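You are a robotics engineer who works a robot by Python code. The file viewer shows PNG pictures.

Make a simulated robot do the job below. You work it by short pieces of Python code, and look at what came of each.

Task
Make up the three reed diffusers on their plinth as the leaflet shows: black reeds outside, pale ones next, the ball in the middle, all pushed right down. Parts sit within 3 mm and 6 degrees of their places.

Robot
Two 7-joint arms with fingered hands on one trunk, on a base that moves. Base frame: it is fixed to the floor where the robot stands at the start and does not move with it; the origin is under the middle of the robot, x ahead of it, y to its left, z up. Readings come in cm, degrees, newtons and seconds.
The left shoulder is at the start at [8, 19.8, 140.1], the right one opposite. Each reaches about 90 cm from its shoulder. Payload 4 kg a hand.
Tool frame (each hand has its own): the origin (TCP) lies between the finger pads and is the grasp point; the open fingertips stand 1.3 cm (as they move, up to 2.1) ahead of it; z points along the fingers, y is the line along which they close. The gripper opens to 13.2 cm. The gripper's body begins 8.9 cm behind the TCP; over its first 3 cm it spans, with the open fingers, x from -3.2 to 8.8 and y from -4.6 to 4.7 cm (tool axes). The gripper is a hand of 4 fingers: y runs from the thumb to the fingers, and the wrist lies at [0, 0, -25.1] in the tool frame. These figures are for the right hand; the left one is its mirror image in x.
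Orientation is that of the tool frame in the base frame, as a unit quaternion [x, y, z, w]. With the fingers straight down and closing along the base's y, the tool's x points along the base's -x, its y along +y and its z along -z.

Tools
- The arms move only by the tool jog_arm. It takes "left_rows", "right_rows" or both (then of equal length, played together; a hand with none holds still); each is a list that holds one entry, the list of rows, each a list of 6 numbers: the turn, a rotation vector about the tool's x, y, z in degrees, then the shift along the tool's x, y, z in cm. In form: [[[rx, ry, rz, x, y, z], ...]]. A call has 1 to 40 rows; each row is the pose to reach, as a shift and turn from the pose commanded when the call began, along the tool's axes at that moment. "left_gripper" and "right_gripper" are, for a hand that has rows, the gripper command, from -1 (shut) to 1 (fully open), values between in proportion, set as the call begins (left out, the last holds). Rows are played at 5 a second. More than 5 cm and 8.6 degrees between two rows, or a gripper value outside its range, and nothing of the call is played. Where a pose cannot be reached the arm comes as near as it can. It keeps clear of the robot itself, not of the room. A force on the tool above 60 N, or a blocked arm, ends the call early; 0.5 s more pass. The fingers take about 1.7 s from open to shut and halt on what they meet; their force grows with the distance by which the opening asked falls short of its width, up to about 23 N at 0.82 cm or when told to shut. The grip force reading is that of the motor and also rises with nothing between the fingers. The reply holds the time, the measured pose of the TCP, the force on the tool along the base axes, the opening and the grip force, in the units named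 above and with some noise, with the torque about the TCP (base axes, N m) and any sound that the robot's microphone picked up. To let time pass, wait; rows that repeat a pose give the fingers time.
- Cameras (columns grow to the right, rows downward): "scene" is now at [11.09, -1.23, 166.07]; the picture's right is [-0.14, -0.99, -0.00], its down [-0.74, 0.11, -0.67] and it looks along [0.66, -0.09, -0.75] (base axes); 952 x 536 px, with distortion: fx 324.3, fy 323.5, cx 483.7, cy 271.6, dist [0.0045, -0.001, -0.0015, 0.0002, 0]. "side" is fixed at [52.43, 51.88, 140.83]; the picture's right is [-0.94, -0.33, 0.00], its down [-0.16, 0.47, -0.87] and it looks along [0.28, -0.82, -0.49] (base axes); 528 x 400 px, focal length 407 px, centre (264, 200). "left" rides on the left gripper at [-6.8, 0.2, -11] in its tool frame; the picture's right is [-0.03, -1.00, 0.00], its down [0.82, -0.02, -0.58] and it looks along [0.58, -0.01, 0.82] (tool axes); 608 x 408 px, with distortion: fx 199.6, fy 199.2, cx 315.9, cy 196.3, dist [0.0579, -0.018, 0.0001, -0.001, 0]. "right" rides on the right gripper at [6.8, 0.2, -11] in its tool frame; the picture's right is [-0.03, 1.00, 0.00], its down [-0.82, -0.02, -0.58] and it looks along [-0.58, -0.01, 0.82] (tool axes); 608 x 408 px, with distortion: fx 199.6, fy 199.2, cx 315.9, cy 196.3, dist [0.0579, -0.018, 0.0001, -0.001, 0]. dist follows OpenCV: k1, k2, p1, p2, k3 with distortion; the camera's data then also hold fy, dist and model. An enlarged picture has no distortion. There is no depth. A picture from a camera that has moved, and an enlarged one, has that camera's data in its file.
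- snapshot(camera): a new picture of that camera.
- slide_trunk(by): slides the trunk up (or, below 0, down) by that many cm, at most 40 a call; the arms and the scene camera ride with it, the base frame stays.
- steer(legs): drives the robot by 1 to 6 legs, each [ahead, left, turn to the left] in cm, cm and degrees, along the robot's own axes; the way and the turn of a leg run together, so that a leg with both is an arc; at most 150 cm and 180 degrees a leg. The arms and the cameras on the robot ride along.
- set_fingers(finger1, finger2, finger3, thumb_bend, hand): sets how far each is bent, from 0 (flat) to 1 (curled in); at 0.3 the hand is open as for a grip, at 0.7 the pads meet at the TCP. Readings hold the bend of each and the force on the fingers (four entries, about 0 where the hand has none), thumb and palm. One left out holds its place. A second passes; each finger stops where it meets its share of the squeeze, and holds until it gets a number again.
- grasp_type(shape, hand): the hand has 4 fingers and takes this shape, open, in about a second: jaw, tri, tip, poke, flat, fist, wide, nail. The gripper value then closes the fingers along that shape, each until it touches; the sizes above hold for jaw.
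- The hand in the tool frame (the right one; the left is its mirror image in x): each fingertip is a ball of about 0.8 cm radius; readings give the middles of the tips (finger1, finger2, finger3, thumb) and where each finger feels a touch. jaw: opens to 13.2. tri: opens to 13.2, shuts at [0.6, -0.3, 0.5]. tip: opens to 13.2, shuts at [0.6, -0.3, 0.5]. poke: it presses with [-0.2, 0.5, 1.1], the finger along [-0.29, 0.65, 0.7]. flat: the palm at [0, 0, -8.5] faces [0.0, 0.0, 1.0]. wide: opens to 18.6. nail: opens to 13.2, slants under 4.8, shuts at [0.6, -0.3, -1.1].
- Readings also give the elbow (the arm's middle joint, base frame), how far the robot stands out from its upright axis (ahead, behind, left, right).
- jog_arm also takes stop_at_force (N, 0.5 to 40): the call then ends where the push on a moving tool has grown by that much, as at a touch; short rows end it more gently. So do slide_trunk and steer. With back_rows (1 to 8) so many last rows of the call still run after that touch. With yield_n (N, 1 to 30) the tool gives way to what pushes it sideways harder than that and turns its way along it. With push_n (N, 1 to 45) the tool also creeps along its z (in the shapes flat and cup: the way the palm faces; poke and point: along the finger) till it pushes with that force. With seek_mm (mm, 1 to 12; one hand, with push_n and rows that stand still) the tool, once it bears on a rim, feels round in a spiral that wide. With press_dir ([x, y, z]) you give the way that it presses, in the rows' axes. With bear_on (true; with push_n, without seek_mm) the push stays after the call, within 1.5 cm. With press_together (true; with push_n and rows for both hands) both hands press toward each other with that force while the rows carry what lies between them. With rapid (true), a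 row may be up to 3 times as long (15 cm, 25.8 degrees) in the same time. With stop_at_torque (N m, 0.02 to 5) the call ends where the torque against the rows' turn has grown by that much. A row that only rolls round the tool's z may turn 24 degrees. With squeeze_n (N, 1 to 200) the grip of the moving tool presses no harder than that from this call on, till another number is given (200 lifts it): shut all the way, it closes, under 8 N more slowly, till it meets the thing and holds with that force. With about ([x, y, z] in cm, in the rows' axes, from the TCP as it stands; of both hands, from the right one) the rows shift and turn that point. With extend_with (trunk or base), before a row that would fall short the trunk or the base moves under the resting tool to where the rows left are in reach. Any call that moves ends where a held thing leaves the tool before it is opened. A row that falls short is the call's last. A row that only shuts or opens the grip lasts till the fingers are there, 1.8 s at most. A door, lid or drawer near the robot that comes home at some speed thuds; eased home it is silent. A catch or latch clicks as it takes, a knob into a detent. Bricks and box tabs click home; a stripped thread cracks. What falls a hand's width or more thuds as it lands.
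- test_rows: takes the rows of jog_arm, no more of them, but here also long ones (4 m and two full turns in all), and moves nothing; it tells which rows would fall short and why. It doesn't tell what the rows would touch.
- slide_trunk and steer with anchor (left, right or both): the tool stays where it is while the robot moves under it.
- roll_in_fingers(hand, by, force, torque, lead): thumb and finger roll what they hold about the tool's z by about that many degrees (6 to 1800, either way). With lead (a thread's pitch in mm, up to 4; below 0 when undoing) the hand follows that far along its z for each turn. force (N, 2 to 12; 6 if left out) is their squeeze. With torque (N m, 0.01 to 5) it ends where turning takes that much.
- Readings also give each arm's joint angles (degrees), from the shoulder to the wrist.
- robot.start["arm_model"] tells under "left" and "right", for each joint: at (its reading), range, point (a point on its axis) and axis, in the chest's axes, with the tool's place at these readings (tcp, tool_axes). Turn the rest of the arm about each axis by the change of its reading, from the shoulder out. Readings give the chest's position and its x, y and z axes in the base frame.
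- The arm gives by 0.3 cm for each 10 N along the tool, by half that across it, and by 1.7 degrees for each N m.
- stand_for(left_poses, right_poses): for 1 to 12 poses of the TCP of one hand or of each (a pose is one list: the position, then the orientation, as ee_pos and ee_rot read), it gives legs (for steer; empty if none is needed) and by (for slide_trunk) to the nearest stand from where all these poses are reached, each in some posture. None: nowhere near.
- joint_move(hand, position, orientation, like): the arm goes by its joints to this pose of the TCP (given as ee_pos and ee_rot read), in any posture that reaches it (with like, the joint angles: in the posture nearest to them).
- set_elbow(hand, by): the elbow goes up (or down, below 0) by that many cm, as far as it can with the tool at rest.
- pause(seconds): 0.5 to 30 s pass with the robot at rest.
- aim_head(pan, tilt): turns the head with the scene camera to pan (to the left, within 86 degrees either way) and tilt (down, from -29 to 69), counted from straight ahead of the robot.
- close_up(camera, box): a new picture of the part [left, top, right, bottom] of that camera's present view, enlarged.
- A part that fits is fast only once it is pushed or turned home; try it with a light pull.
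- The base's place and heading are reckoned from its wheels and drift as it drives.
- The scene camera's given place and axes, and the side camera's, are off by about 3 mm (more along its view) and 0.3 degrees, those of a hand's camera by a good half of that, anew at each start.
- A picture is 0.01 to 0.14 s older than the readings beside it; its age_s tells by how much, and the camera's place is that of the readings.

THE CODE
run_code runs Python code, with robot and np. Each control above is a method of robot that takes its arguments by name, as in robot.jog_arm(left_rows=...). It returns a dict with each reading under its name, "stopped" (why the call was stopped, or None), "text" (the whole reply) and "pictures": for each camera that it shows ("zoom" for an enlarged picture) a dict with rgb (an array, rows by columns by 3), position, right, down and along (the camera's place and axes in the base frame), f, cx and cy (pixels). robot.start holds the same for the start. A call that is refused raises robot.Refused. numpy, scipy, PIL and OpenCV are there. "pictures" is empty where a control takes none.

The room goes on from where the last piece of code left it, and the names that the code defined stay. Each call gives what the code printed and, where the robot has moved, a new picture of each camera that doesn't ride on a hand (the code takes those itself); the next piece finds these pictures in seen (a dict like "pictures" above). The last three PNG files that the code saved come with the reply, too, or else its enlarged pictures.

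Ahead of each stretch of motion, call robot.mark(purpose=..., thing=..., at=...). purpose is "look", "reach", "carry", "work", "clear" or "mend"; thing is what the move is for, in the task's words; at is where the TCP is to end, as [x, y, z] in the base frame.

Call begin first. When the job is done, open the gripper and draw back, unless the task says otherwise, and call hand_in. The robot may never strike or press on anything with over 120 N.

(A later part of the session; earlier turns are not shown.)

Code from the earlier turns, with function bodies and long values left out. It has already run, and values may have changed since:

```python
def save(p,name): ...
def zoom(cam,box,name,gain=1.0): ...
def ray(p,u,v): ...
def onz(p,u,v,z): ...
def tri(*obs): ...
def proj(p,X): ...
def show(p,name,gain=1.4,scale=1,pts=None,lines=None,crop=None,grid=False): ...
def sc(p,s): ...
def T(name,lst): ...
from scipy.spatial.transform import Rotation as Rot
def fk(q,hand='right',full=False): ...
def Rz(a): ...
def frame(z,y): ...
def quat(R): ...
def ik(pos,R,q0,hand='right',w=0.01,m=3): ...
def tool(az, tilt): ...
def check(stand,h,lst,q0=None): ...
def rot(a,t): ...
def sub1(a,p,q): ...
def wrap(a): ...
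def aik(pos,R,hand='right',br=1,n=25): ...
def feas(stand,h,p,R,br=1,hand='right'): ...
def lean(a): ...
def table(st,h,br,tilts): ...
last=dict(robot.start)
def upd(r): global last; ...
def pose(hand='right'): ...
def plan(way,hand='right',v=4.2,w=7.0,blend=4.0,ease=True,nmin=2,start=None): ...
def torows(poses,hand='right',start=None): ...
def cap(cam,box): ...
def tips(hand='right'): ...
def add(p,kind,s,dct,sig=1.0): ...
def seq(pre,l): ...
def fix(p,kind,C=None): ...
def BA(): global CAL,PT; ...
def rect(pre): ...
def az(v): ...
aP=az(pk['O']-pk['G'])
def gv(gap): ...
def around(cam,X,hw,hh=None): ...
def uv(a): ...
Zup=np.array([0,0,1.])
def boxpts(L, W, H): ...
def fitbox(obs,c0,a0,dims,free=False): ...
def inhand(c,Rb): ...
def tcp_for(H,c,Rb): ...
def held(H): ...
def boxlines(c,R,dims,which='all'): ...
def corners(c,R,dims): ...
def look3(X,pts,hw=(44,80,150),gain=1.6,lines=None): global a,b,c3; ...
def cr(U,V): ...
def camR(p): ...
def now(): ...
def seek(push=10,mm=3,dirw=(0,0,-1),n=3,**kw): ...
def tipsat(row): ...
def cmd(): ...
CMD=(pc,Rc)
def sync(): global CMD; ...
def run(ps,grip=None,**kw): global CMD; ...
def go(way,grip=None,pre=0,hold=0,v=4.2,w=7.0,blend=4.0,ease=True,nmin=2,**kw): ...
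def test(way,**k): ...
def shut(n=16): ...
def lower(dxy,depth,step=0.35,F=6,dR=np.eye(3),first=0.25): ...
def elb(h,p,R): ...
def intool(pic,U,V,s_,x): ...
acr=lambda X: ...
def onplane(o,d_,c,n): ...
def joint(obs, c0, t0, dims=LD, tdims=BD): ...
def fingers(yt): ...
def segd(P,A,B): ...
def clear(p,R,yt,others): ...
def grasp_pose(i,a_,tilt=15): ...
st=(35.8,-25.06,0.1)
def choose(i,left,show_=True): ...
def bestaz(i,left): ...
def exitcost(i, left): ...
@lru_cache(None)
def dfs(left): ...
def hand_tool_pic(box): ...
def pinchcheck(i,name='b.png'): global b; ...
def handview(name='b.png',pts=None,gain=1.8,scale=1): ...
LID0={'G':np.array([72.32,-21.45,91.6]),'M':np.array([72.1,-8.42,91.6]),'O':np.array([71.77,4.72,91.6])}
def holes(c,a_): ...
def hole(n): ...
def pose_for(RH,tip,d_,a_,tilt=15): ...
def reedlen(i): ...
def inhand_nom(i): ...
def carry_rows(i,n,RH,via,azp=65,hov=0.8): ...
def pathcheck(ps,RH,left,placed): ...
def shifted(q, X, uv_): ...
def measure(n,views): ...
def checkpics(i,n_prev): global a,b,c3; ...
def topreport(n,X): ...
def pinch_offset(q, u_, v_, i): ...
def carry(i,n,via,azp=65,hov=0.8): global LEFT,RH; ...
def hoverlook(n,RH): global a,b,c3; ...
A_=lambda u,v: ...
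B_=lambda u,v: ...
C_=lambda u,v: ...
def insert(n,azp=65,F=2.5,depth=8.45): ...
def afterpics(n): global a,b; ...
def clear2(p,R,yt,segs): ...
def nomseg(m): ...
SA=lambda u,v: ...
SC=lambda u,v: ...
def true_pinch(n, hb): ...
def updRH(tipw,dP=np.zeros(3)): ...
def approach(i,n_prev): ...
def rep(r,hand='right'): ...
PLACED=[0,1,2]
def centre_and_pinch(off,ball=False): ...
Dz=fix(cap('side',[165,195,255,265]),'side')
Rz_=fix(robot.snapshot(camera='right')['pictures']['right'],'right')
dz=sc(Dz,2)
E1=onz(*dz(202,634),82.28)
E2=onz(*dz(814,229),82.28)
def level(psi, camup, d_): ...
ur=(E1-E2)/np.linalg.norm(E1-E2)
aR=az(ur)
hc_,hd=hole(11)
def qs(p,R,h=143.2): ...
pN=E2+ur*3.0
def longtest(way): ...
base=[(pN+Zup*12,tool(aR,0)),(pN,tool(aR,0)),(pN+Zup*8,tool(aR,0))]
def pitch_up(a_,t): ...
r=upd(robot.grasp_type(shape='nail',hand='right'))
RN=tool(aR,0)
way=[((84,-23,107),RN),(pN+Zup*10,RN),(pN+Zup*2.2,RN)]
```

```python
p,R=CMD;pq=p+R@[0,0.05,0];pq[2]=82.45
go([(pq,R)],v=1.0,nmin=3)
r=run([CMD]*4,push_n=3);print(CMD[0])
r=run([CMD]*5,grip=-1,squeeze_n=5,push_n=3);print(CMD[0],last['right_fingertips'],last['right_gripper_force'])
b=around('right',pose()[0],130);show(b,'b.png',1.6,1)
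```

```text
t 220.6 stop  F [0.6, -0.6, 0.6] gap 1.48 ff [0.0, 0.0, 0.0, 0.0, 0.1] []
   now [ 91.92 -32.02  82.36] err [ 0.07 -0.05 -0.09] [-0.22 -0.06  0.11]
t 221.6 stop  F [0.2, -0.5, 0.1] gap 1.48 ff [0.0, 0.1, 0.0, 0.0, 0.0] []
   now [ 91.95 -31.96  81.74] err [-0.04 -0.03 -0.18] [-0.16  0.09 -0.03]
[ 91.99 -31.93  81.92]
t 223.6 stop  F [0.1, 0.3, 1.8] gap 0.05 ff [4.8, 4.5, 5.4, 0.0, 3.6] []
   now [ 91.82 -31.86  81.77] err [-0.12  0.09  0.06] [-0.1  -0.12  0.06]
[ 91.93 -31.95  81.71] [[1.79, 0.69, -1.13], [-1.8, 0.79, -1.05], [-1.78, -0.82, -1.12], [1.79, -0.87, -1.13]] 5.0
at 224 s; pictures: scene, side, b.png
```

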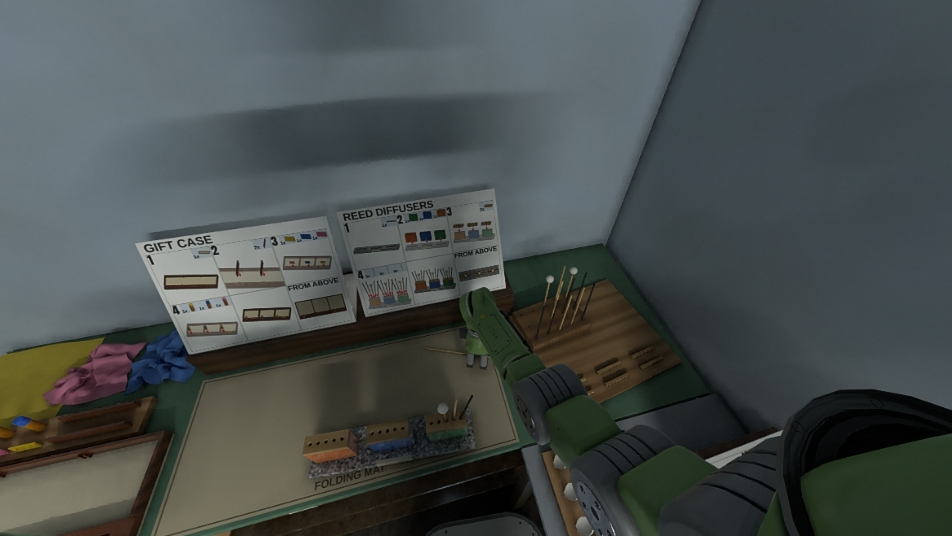

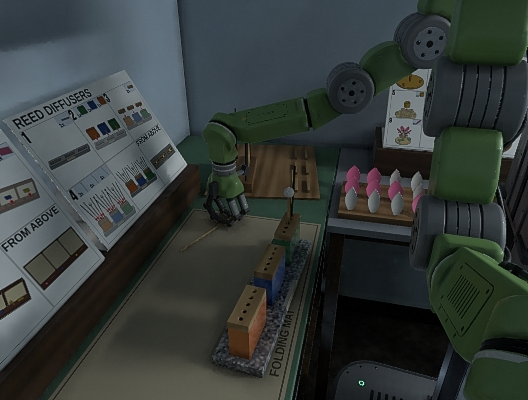

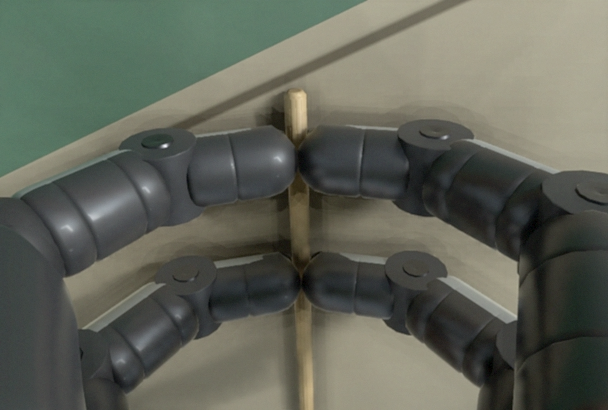

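```python
p,R=CMD
run([(p+Zup*z,R) for z in (0.8,1.6,2.4,3.2)])
print(last['right_fingertips'])
a=fix(cap('side',[165,180,265,260]),'side');show(a,'a.png',1.8,2)
c3=around('scene',pose()[0]+ur*8,60);show(c3,'c.png',1.8,1)
```

```text
t 225.0 stop  F [0.0, -1.0, -0.9] gap 0.05 ff [4.4, 4.6, 5.0, 0.2, 3.5] []
   now [ 91.9  -32.19  84.93] err [-0.03 -0.24  0.02] [-0.21 -0.13  0.11]
[[1.79, 0.69, -1.13], [-1.8, 0.79, -1.05], [-1.78, -0.82, -1.12], [1.79, -0.87, -1.13]]
at 225 s; pictures: scene, side, a.png, c.png
```

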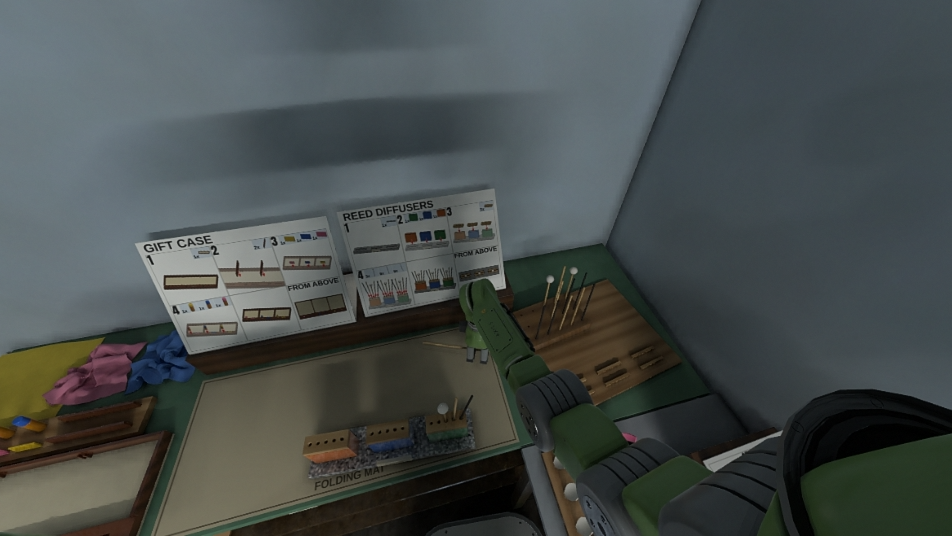

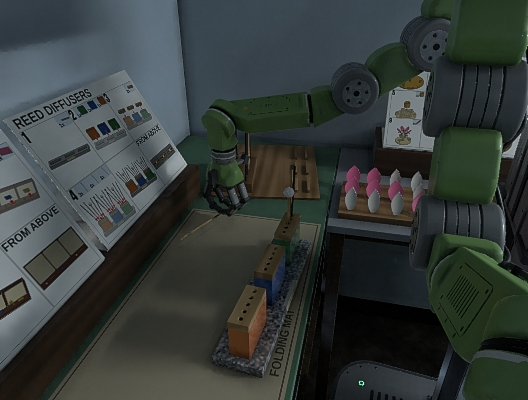

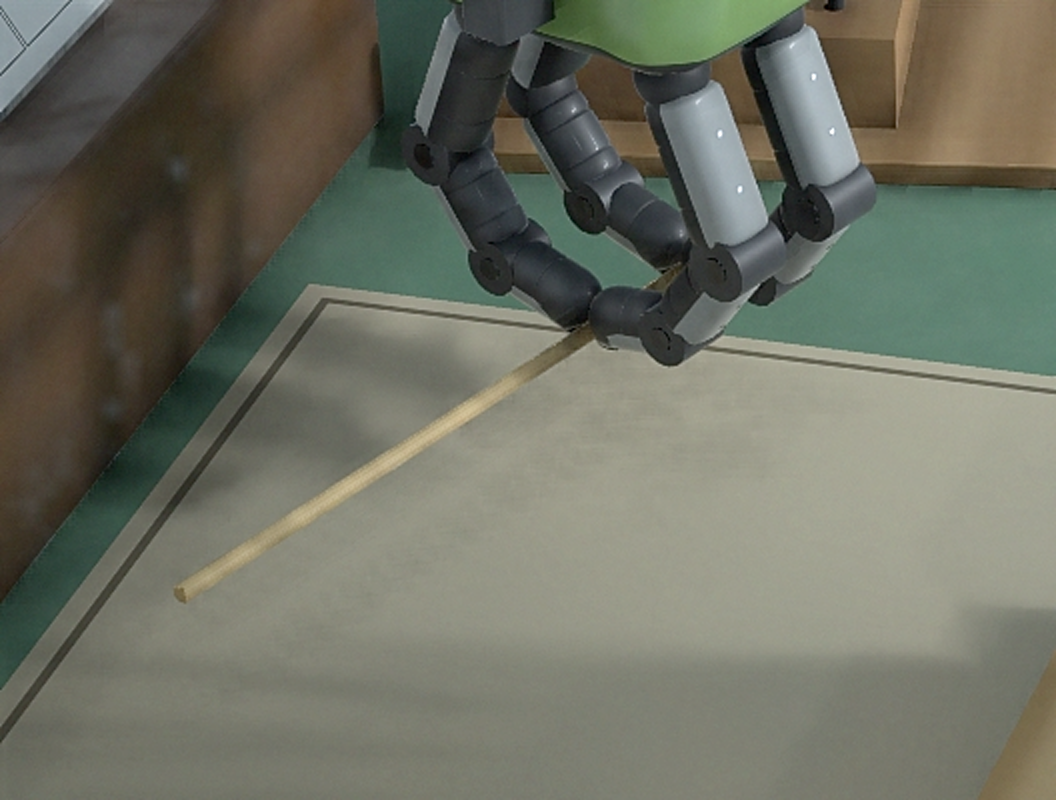

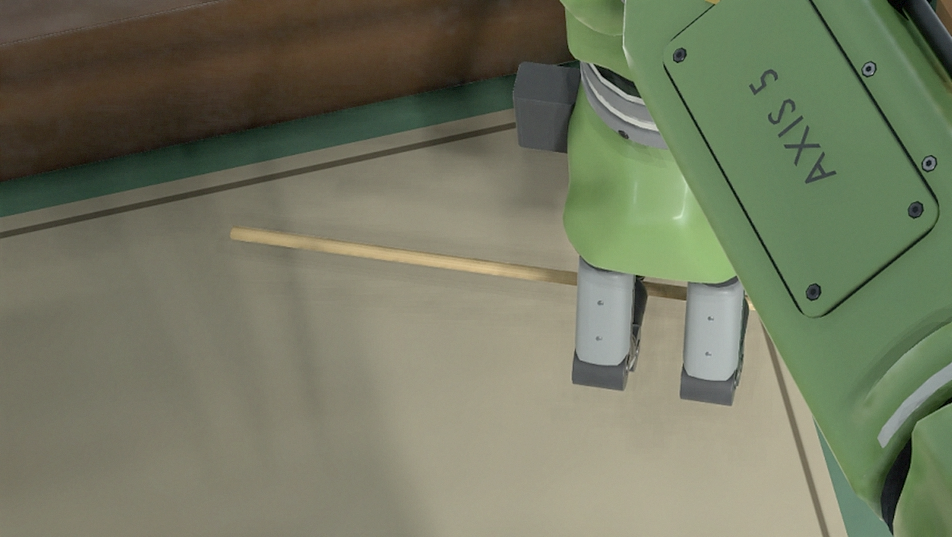

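```python
X,e=tri(sc(a,2)(181,595),(c3,232,234));p,R=now();t_=R.T@(X-p);print(X,e,t_)
PN=np.array([0,-0.03,-0.5]);RH=(t_,(PN-t_)/np.linalg.norm(PN-t_))
def pose_lv(RH,tip,d_,psi):
    R=level(psi,1,Zup);R=Rot.align_vectors([d_],[R@RH[1]])[0].as_matrix()@R;return tip-R@RH[0],R
n=11;hc_,hd=hole(11);PSI=42
way=[(CMD[0]+Zup*6,CMD[1]),((90,-26,99),tool(aR+35,-15)),((86,-15,108),tool(aR+95,-50)),pose_lv(RH,hc_+[5,-1,4],hd,PSI-5),pose_lv(RH,hc_+hd*3,hd,PSI),pose_lv(RH,hc_+hd*1.0,hd,PSI)]
ps=plan(way,start=CMD,blend=2.5,v=3.6,w=6.8)
segs=[nomseg(m) for m in PLACED];rows_=[]
for p,R in ps:
    tip=p+R@RH[0];P=tip+np.outer(np.linspace(0,20,21),R@RH[1]);mg,q=feas(st,143.2,p,R);J=fk(q,full=True)[2]+[36.2,-25.26,143.2]
    arm=np.vstack([J[3]+np.outer(np.linspace(0,1,9),J[5]-J[3]),J[5]+np.outer(np.linspace(0,.65,6),p-J[5])])
    rows_.append([*tip,min(segd(P,A,B).min() for A,B,_ in segs),min(segd(arm,A,B).min() for A,B,_ in segs),*q[4:]])
print(np.round(rows_[::2]).astype(int))
print(len(ps),robot.test_rows(right_rows=torows(ps,start=CMD))['text'].split('\n')[0])
```

```text
[ 96.93 -15.97  85.34] [0.02, 0.02] [-16.99  -0.06  -0.45]
[[ 97 -16  87  21  14 145 109  -3]
 [ 96 -15  92  20  16 136 124 -12]
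 [ 92 -13  93  19  16 128 128 -23]
 [ 88 -11  94  17  18 124 126 -29]
 [ 84 -10  95  15  17 119 125 -36]
 [ 81 -10  95  13  16 114 122 -41]
 [ 78 -10  95  12  15 108 120 -47]
 [ 76 -11  95  11  16 104 117 -54]
 [ 75 -12  95  10  16 101 113 -61]
 [ 75 -12  95  10  17  98 111 -71]
 [ 75 -10  95  12  17 102  95 -62]
 [ 75  -7  94  15  18 104  79 -53]
 [ 76  -4  95  18  19 103  61 -42]
 [ 77   0  95  22  19  98  44 -28]
 [ 73   3  95  24  20  89  35 -15]
 [ 72   3  93  24  20  81  35  -7]]
31 every row is in reach
at 225 s; pictures: scene, side
```

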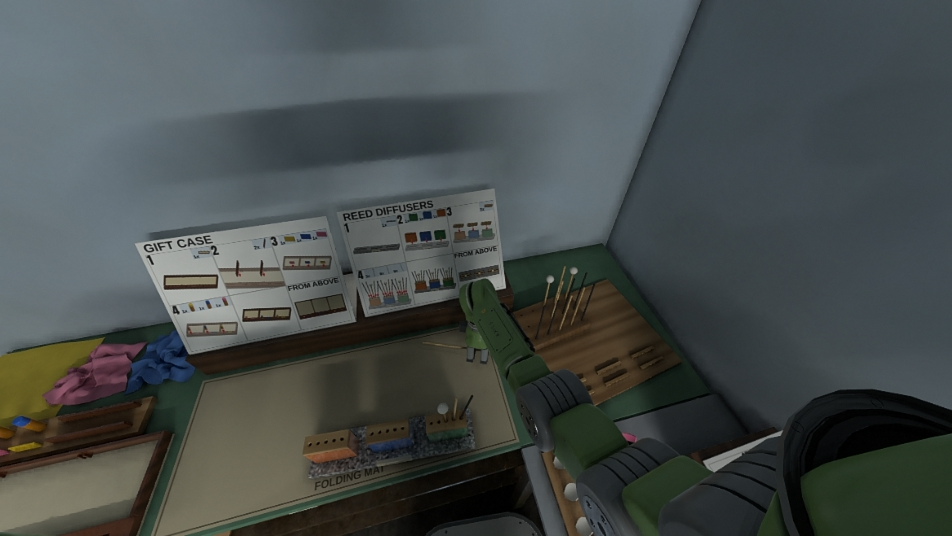

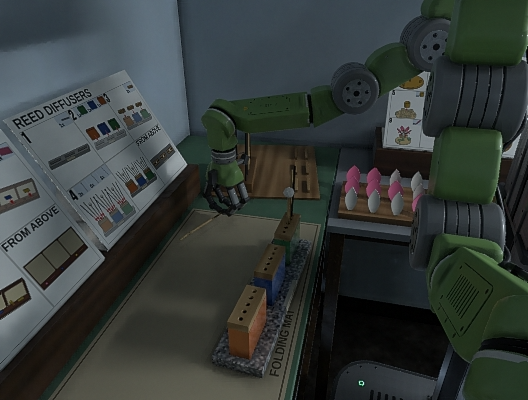

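```python
robot.mark(purpose='carry',thing='recovered pale reed into the right inner hole of the orange diffuser',at=[round(float(x),1) for x in pose_lv(RH,hc_-hd*8.4,hd,PSI)[0]])
run(ps);print(last['right_joint angles'])
a=around('side',hc_+Zup*0.6,30);show(a,'a.png',1.8,1,pts=[hc_,CMD[0]+CMD[1]@RH[0]])
c3=around('scene',hc_,50);show(c3,'c.png',1.8,1,pts=[hc_,CMD[0]+CMD[1]@RH[0]])
b=fix(robot.snapshot(camera='right')['pictures']['right'],'right');show(b,'b.png',1.6,1,pts=[hc_,CMD[0]+CMD[1]@RH[0]])
```

```text
t 231.7 stop  F [0.1, 0.6, 0.2] gap 0.0 ff [0.0, 4.2, 4.0, 0.1, 0.0] []
   now [ 72.34   1.59 109.49] err [ 0.11 -0.03 -0.04] [-0.16  0.09  0.33]
[-73.1, -22.9, 36.1, 75.6, 72.3, 36.2, 2.6]
at 232 s; pictures: scene, side, a.png, c.png, b.png
```

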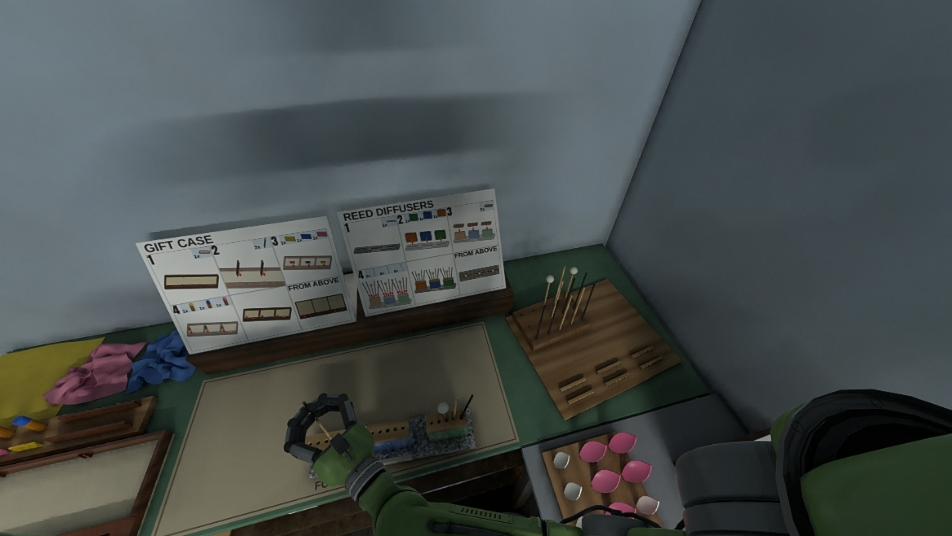

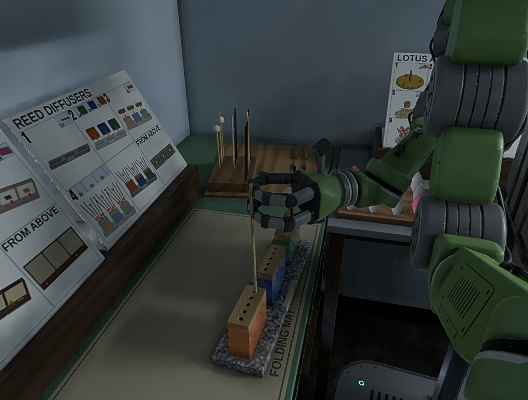

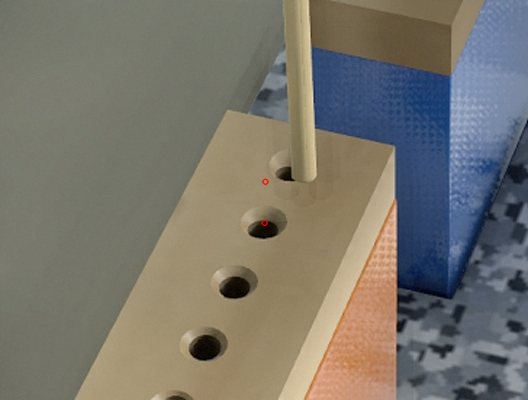

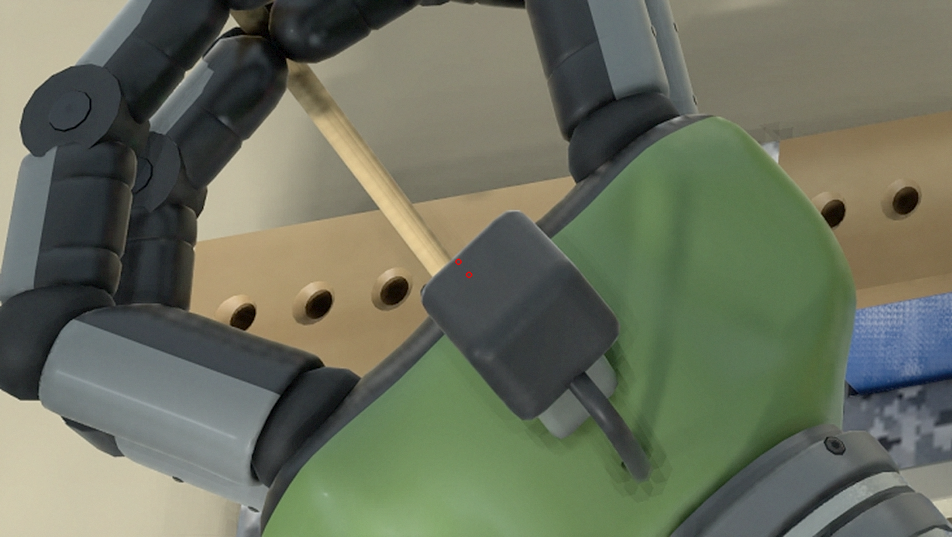

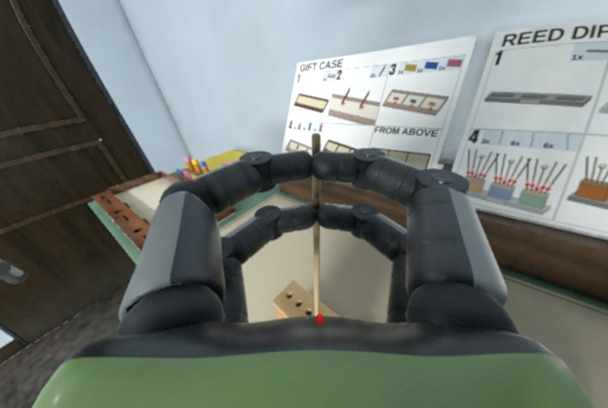

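```python
a2=around('side',hc_+Zup*10,75);show(a2,'a.png',1.8,2,crop=(130,0,400,400))
b2=fix(cap('right',[266,120,366,330]),'right');show(b2,'b.png',1.6,2,crop=(220,0,390,408))
print(proj(c3,holes(LID0['O'],aP)),proj(a,holes(LID0['O'],aP)))
```

```text
[[546.31 260.9 ]
 [468.54 274.34]
 [391.25 287.7 ]
 [313.55 301.14]
 [234.51 314.8 ]] [[292.84 165.21]
 [264.15 222.53]
 [234.61 281.54]
 [203.82 343.04]
 [171.33 407.95]]
at 232 s; pictures: a.png, b.png
```

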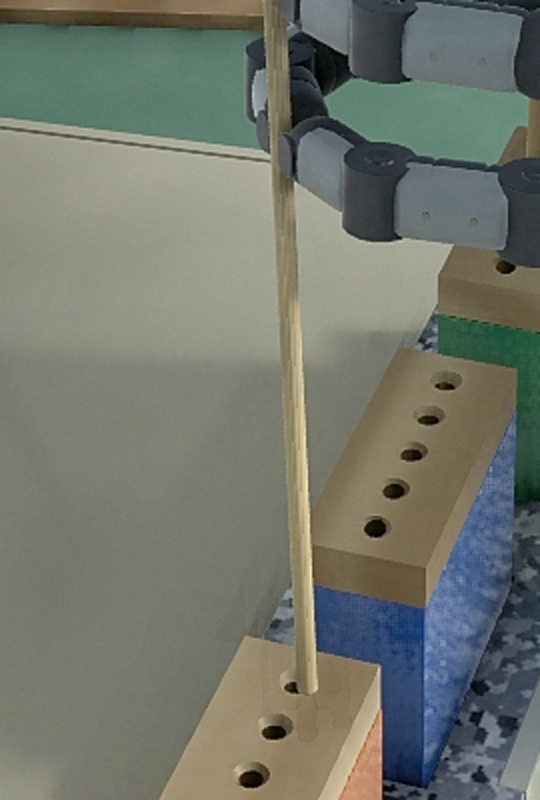

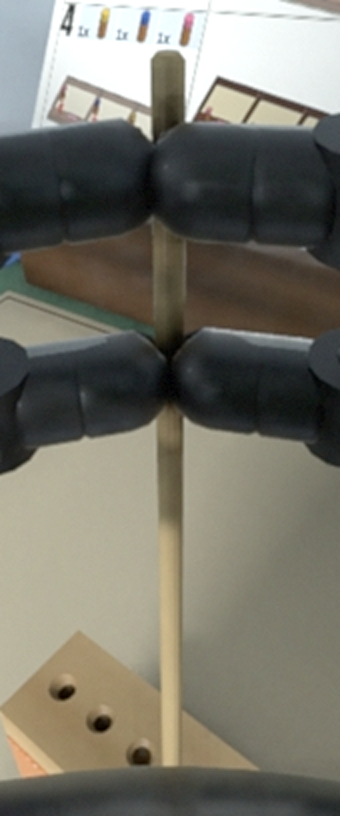

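```python
import inspect
print(CMD)
print(RH)
print(hole(11))
for k,p in (('a',a),('a2',a2),('c3',c3),('b2',b2)):
    print(k,p['rgb'].shape,p['f'],p['cx'],p['cy'],p['position'])
```

```text
(array([ 72.23,   1.62, 109.53]), array([[ 0.  ,  0.67,  0.74],
       [-0.09, -0.74,  0.67],
       [ 1.  , -0.07,  0.06]]))
(array([-16.99,  -0.06,  -0.45]), array([ 1.,  0., -0.]))
(array([71.81,  3.03, 91.6 ]), array([ 0. , -0.1,  1. ]))
a (400, 528, 3) 3535.2 377.0 -626.1 [ 52.41  51.87 140.75]
a2 (400, 528, 3) 1426.5 313.1 21.1 [ 52.41  51.87 140.75]
c3 (537, 952, 3) 3091.6 1893.0 -1333.6 [ 47.32 -26.4  169.34]
b2 (410, 608, 3) 395.0 303.6 150.1 [ 64.27  -6.38 115.35]
at 232 s; pictures: none, as the robot has not moved
```

```python
hc_,hd=hole(11)
a=around('side',hc_+Zup*2,22)
a2=around('side',hc_+Zup*9,60)
c3=around('scene',hc_+Zup*2,40)
c4=around('scene',hc_+Zup*9,80)
b=robot.snapshot(camera='right')['pictures']['right']
tipw=CMD[0]+CMD[1]@RH[0];dw=CMD[1]@RH[1]
print(tipw,dw)
L=[(tipw,tipw+dw*20)]
show(a,'a.png',scale=2,pts=[hole(k)[0] for k in range(10,15)],lines=L)
show(a2,'b.png',scale=2,pts=[hole(k)[0] for k in range(10,15)],lines=L)
show(c4,'c.png',scale=1,pts=[hole(k)[0] for k in range(10,15)],lines=L)
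```

```text
[71.81  2.93 92.6 ] [ 0.  -0.1  1. ]
at 232 s; pictures: a.png, b.png, c.png
```

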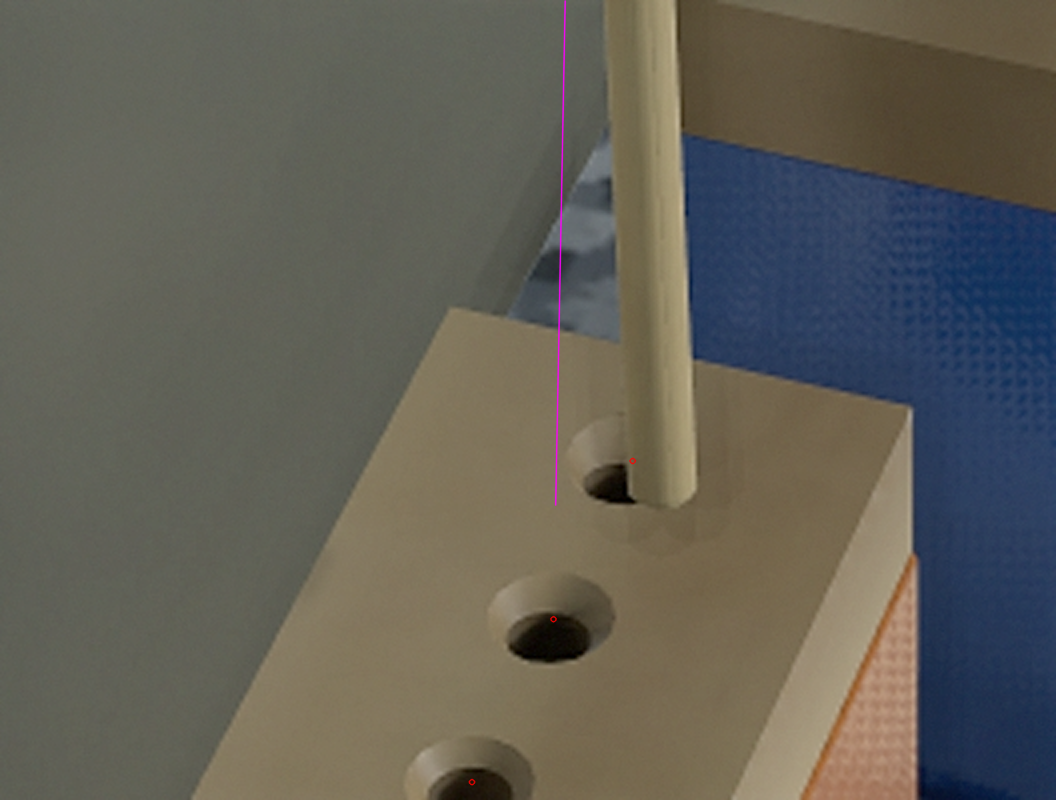

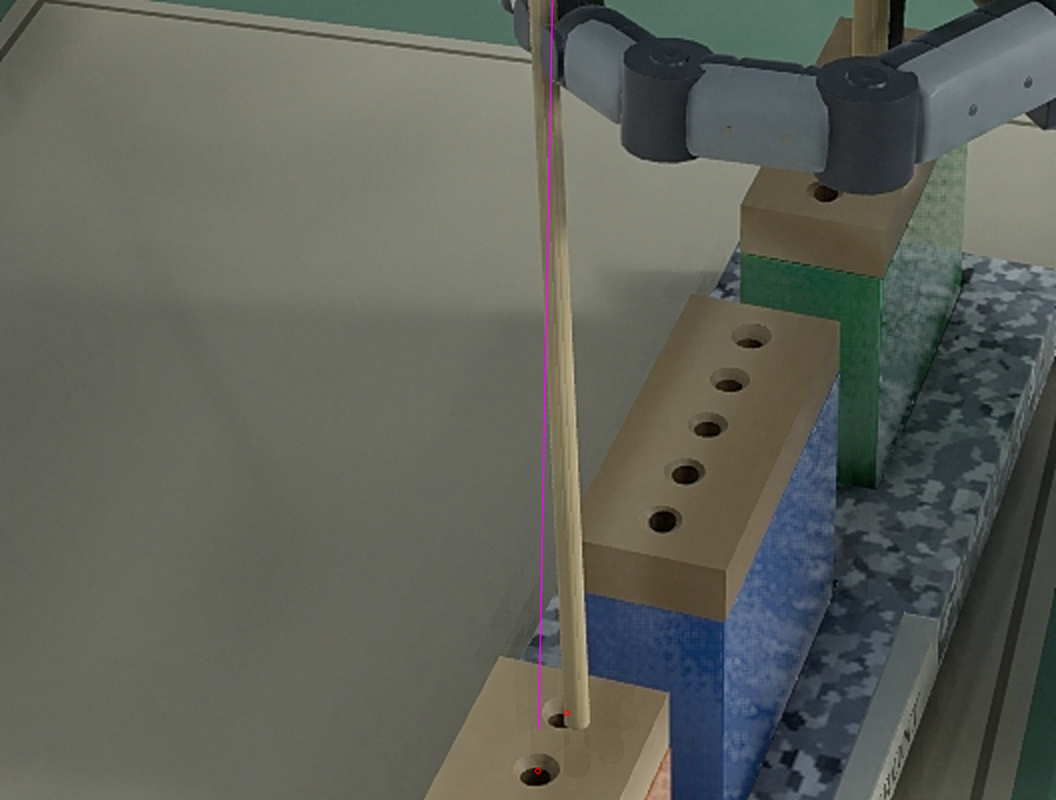

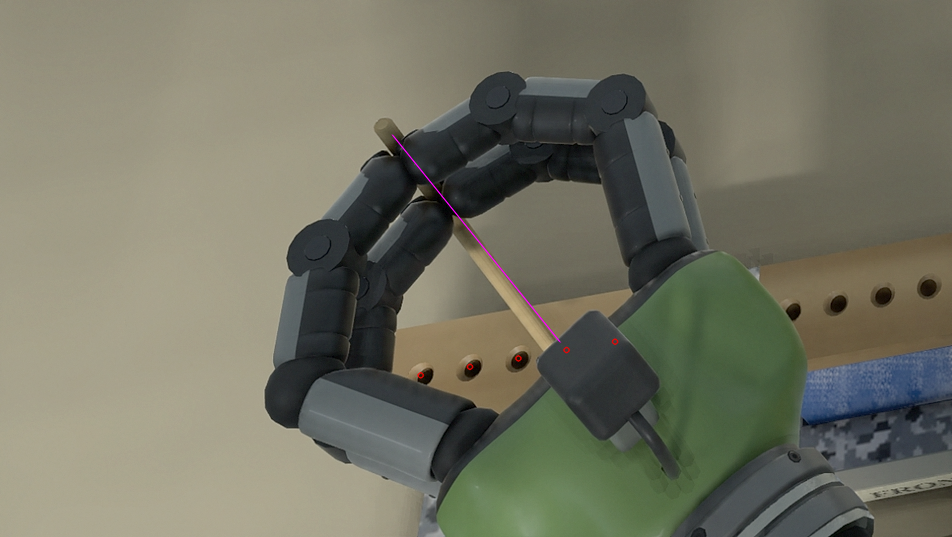

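```python
def plane(p,q1,q2):
    o,d1=ray(p,*q1);_,d2=ray(p,*q2);n_=np.cross(d1,d2);return o,n_/np.linalg.norm(n_)
h=lambda u,v:((u+.5)/2-.5,(v+.5)/2-.5)
o1,n1=plane(a2,h(541,10),h(577,722))
o2,n2=plane(c4,(386,125),(545,347))
d_=np.cross(n1,n2);d_/=np.linalg.norm(d_);d_*=np.sign(d_[2]);print('dir',d_,'angle between planes',np.degrees(np.arccos(abs(n1@n2))))
o,dd=ray(a,*h(662,490));T=onplane(o,dd,o2,n2);print('tip',T,T-hc_)
o,dd=ray(c4,386,125);U=onplane(o,dd,o1,n1);print('top',U,np.linalg.norm(U-T))
print('tool',CMD[1].T@(T-CMD[0]),CMD[1].T@(U-CMD[0]),CMD[1].T@d_)
o,dd=ray(a,*h(662,490));T2=onplane(o,dd,CMD[0]-0.06*CMD[1][:,1],CMD[1][:,1]);print('tip by y=0',T2,T2-hc_)
print('holes',tri((a,*h(551,618)),(c4,565,351)), tri((a,*h(470,780)),(c4,519,359)),hole(12)[0])
show(c3,'c.png',scale=1,pts=[hole(k)[0] for k in range(10,15)],lines=[(T,T+d_*20)])
show(b,'b.png',scale=2,lines=[(T,T+d_*20)],pts=[hole(k)[0] for k in range(10,15)])
```

```text
dir [ 0.06 -0.08  1.  ] angle between planes 72.7967853913392
tip [71.03  2.84 92.89] [-0.78 -0.19  1.29]
top [ 72.22   1.32 112.36] 19.56340403081424
tool [-16.69  -0.54  -1.08] [ 2.84  0.01 -0.04] [1.   0.03 0.05]
tip by y=0 [71.2   2.39 92.45] [-0.61 -0.64  0.85]
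holes (array([71.78,  3.06, 91.62]), [0.03, 0.03]) (array([71.77,  4.71, 91.57]), [0.03, 0.03]) [71.77  4.74 91.6 ]
at 232 s; pictures: c.png, b.png
```

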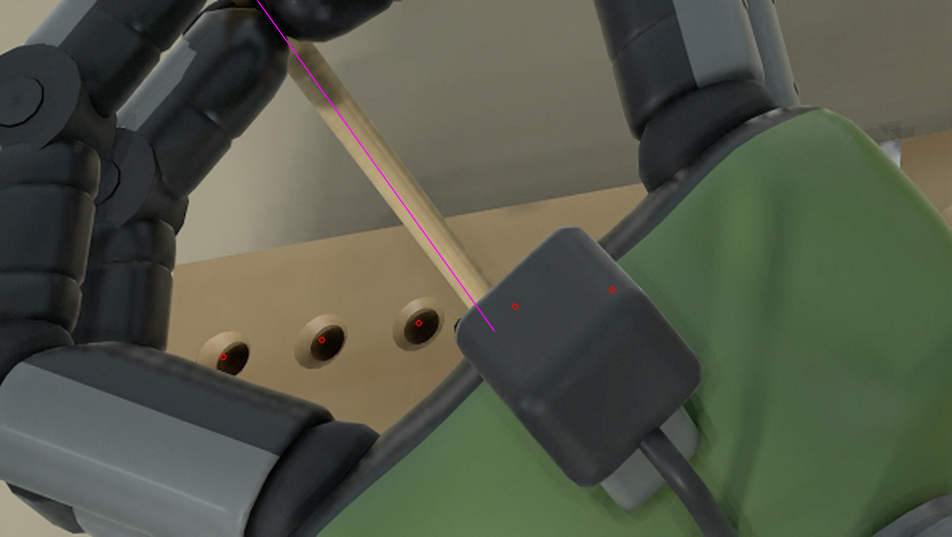

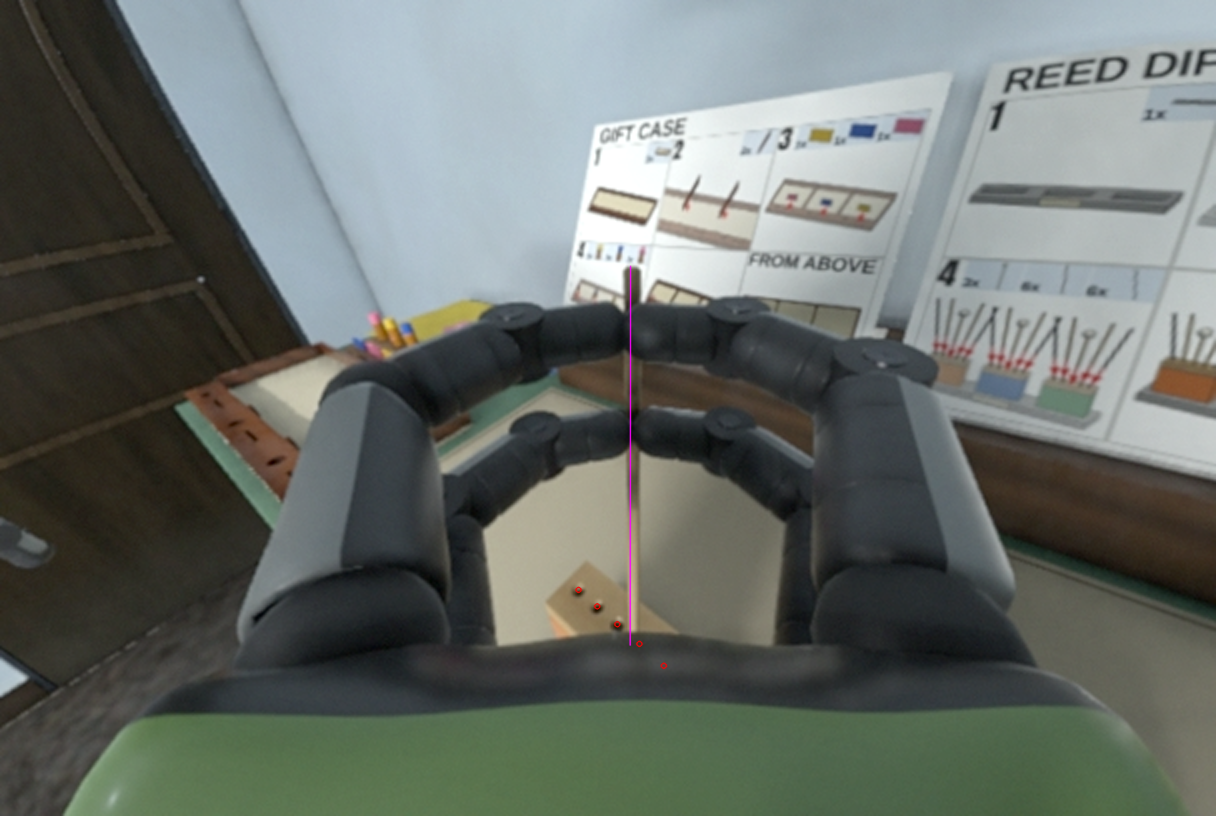

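```python
show(c3,'c.png',scale=3,crop=(260,20,540,340))
im=c3['rgb'].astype(int)
for y in (120,160,200):
    print(y,[(x,int(im[y,x,0]-im[y,x,2])) for x in range(int(300+(y-100)*0.72),int(375+(y-100)*0.72),3)])
```

```text
120 [(314, 15), (317, 14), (320, 15), (323, 21), (326, 36), (329, 41), (332, 44), (335, 44), (338, 43), (341, 43), (344, 40), (347, 40), (350, 40), (353, 37), (356, 36), (359, 37), (362, 35), (365, 29), (368, 26), (371, 19), (374, 14), (377, 13), (380, 13), (383, 13), (386, 13)]
160 [(343, 13), (346, 12), (349, 13), (352, 13), (355, 29), (358, 44), (361, 47), (364, 47), (367, 46), (370, 46), (373, 45), (376, 45), (379, 44), (382, 43), (385, 39), (388, 38), (391, 38), (394, 32), (397, 28), (400, 20), (403, 14), (406, 12), (409, 13), (412, 13), (415, 13)]
200 [(372, 11), (375, 12), (378, 12), (381, 10), (384, 18), (387, 40), (390, 47), (393, 49), (396, 49), (399, 50), (402, 48), (405, 45), (408, 46), (411, 46), (414, 43), (417, 41), (420, 40), (423, 36), (426, 29), (429, 23), (432, 11), (435, 10), (438, 10), (441, 10), (444, 9)]
at 232 s; pictures: c.png
```

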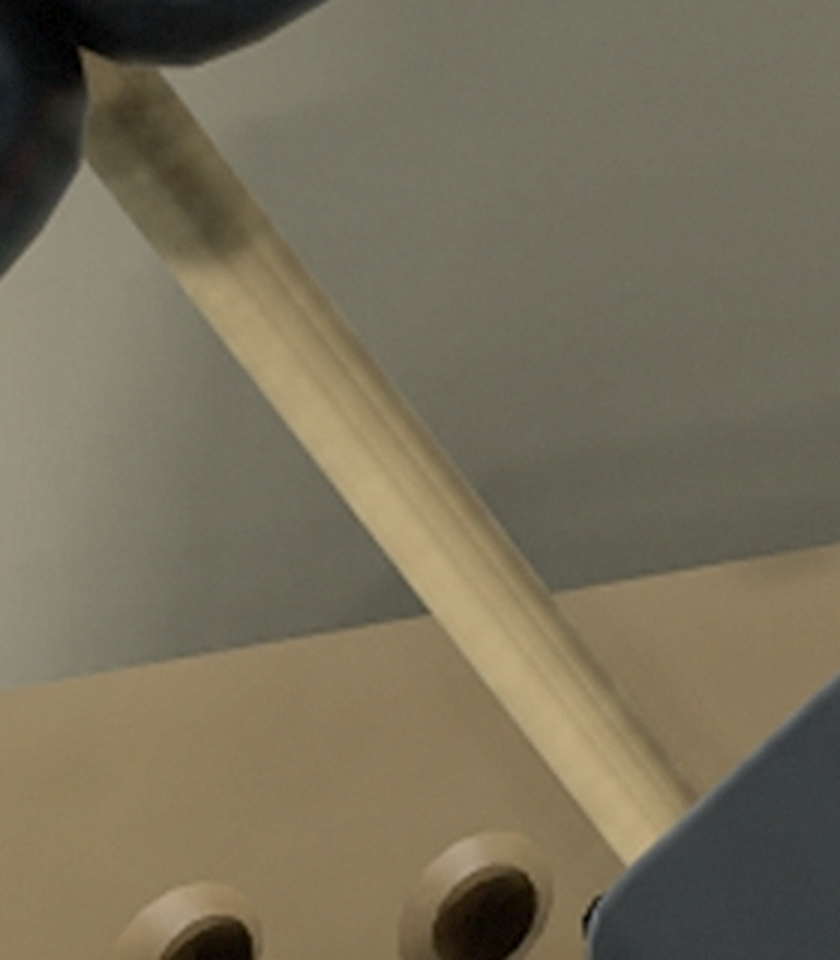

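```python
o2,n2=plane(c3,(347,120),(470.5,285))
d_=np.cross(n1,n2);d_/=np.linalg.norm(d_);d_*=np.sign(d_[2]);print('dir',d_)
o,dd=ray(a,*h(662,490));T=onplane(o,dd,o2,n2);print('tip',T,T-hc_)
o,dd=ray(c4,386,125);U=onplane(o,dd,o1,n1);print('top',U,np.linalg.norm(U-T))
d_=(U-T)/np.linalg.norm(U-T)
print('tool',CMD[1].T@(T-CMD[0]),CMD[1].T@(U-CMD[0]),CMD[1].T@d_)
RH=(CMD[1].T@(T-CMD[0]),CMD[1].T@d_)
p1,R1=pose_lv(RH,hc_+hd*0.7,hd,42)
print(p1,p1-CMD[0],np.degrees(Rot.from_matrix(R1@CMD[1].T).as_rotvec()))
test([(p1,R1),(p1-hd*9.2,R1)])
```

```text
dir [ 0.06 -0.07  1.  ]
tip [71.07  2.73 92.78] [-0.73 -0.3   1.18]
top [ 72.22   1.32 112.36] 19.666095290907062
tool [-16.79  -0.41  -1.13] [ 2.84  0.01 -0.04] [1.   0.02 0.06]
[ 72.02   1.44 109.06] [-0.21 -0.18 -0.47] [ 1.39 -3.2  -0.46]
5 every row is in reach
at 232 s; pictures: scene, side
```

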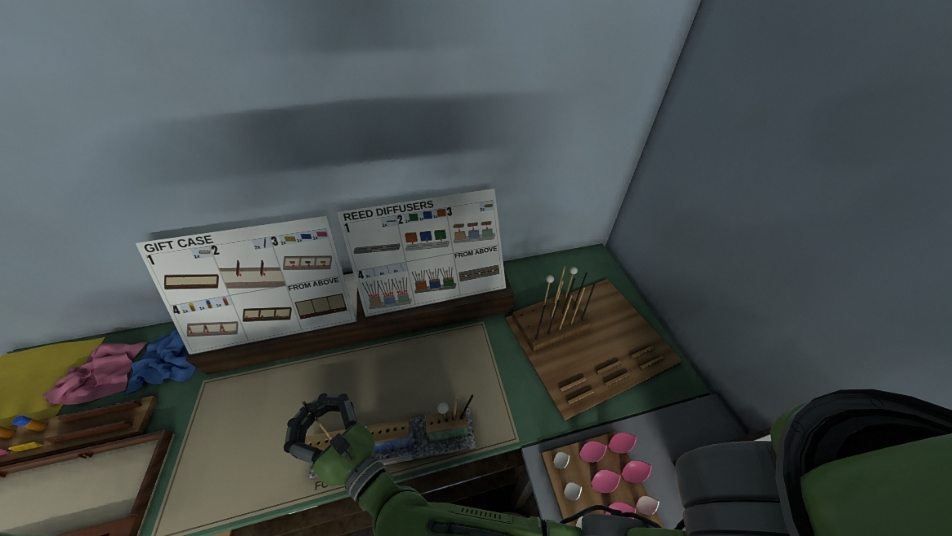

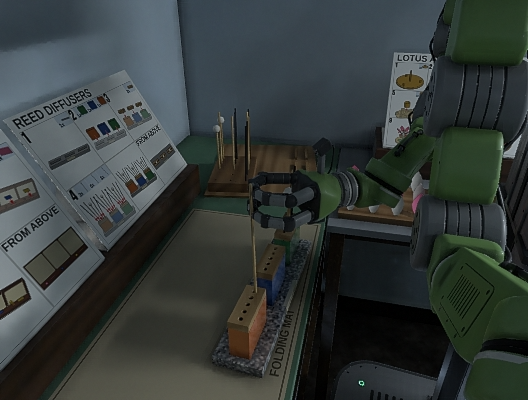

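```python
robot.mark(purpose='carry',thing='pale reed',at=[float(v) for v in p1-hd*9.15])
r=go([(p1,R1)],nmin=3)
print(r['text'])
a=around('side',hc_+Zup*2,22)
c3=around('scene',hc_+Zup*2,40)
tipw=CMD[0]+CMD[1]@RH[0];dw=CMD[1]@RH[1]
L=[(tipw,tipw+dw*20)]
show(a,'a.png',scale=2,pts=[hole(k)[0] for k in range(10,15)],lines=L)
show(c3,'c.png',scale=1,pts=[hole(k)[0] for k in range(10,15)],lines=L)
```

```text
t 232.7 stop  F [-0.2, 0.7, -0.4] gap 0.0 ff [0.0, 4.0, 4.1, 0.1, 0.0] []
   now [ 72.23   1.37 109.28] err [ 0.21 -0.08  0.22] [0.06 0.29 0.29]
time: 232.7
left_ee_pos: [42.36, 33.66, 97.05]
left_ee_rot: [0.829, -0.56, 0.0, 0.001]
left_wrist_force: [-0.6, 0.2, -0.7]
left_ft_torque: [0.0, -0.04, -0.01]
left_finger_gap: 13.22
left_gripper_force: 0.0
left_shape: jaw
left_bend: [0.3, 0.3, 0.3, 0.3]
left_finger forces: [0.0, 0.0, 0.0, 0.0, 0.0, 0.0]
left_fingertips: [[-1.87, 7.41, 0.41], [1.78, 7.4, 0.5], [1.84, -7.46, 0.46], [-1.74, -7.44, 0.56]]
left_joint angles: [93.3, 4.4, 15.4, 96.4, 111.9, 157.4, -139.4]
left_elbow: [44.03, 4.36, 112.04]
right_ee_pos: [72.06, 1.44, 109.02]
right_ee_rot: [0.628, 0.219, 0.69, -0.285]
right_wrist_force: [-0.2, 0.7, -0.4]
right_ft_torque: [-0.02, 0.01, -0.01]
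right_finger_gap: 0.0
right_gripper_force: 4.7
right_shape: nail
right_bend: [0.76, 0.75, 0.75, 0.86]
right_finger forces: [0.0, 4.0, 4.1, 0.1, 0.0, 0.0]
right_fingertips: [[1.75, 0.45, -1.31], [-1.8, 0.79, -1.05], [-1.78, -0.82, -1.12], [1.79, -0.87, -1.13]]
right_touch: [-, [-1.85, 0.23, -0.42], [-1.78, -0.21, -0.44], -]
right_joint angles: [-73.5, -19.7, 30.7, 75.5, 62.1, 38.6, 10.4]
right_elbow: [44.81, -44.56, 111.75]
right joints allow a turn about the tool's z of: [170.0, -200.0]
trunk travel left (down, up): [-84.1, -0.1]
robot x, y, heading: [36.56, -25.14, 0.1]
stands out: [37.6, 27.5, 68.3, 32.6]
chest position: [36.5, -25.29, 143.29]
chest axes: [[1.0, -0.0019, -0.0003], [0.0019, 1.0, -0.0015], [0.0003, 0.0015, 1.0]]
head pan, tilt: [-8.1, 48.1]
at 233 s; pictures: scene, side, a.png, c.png
```

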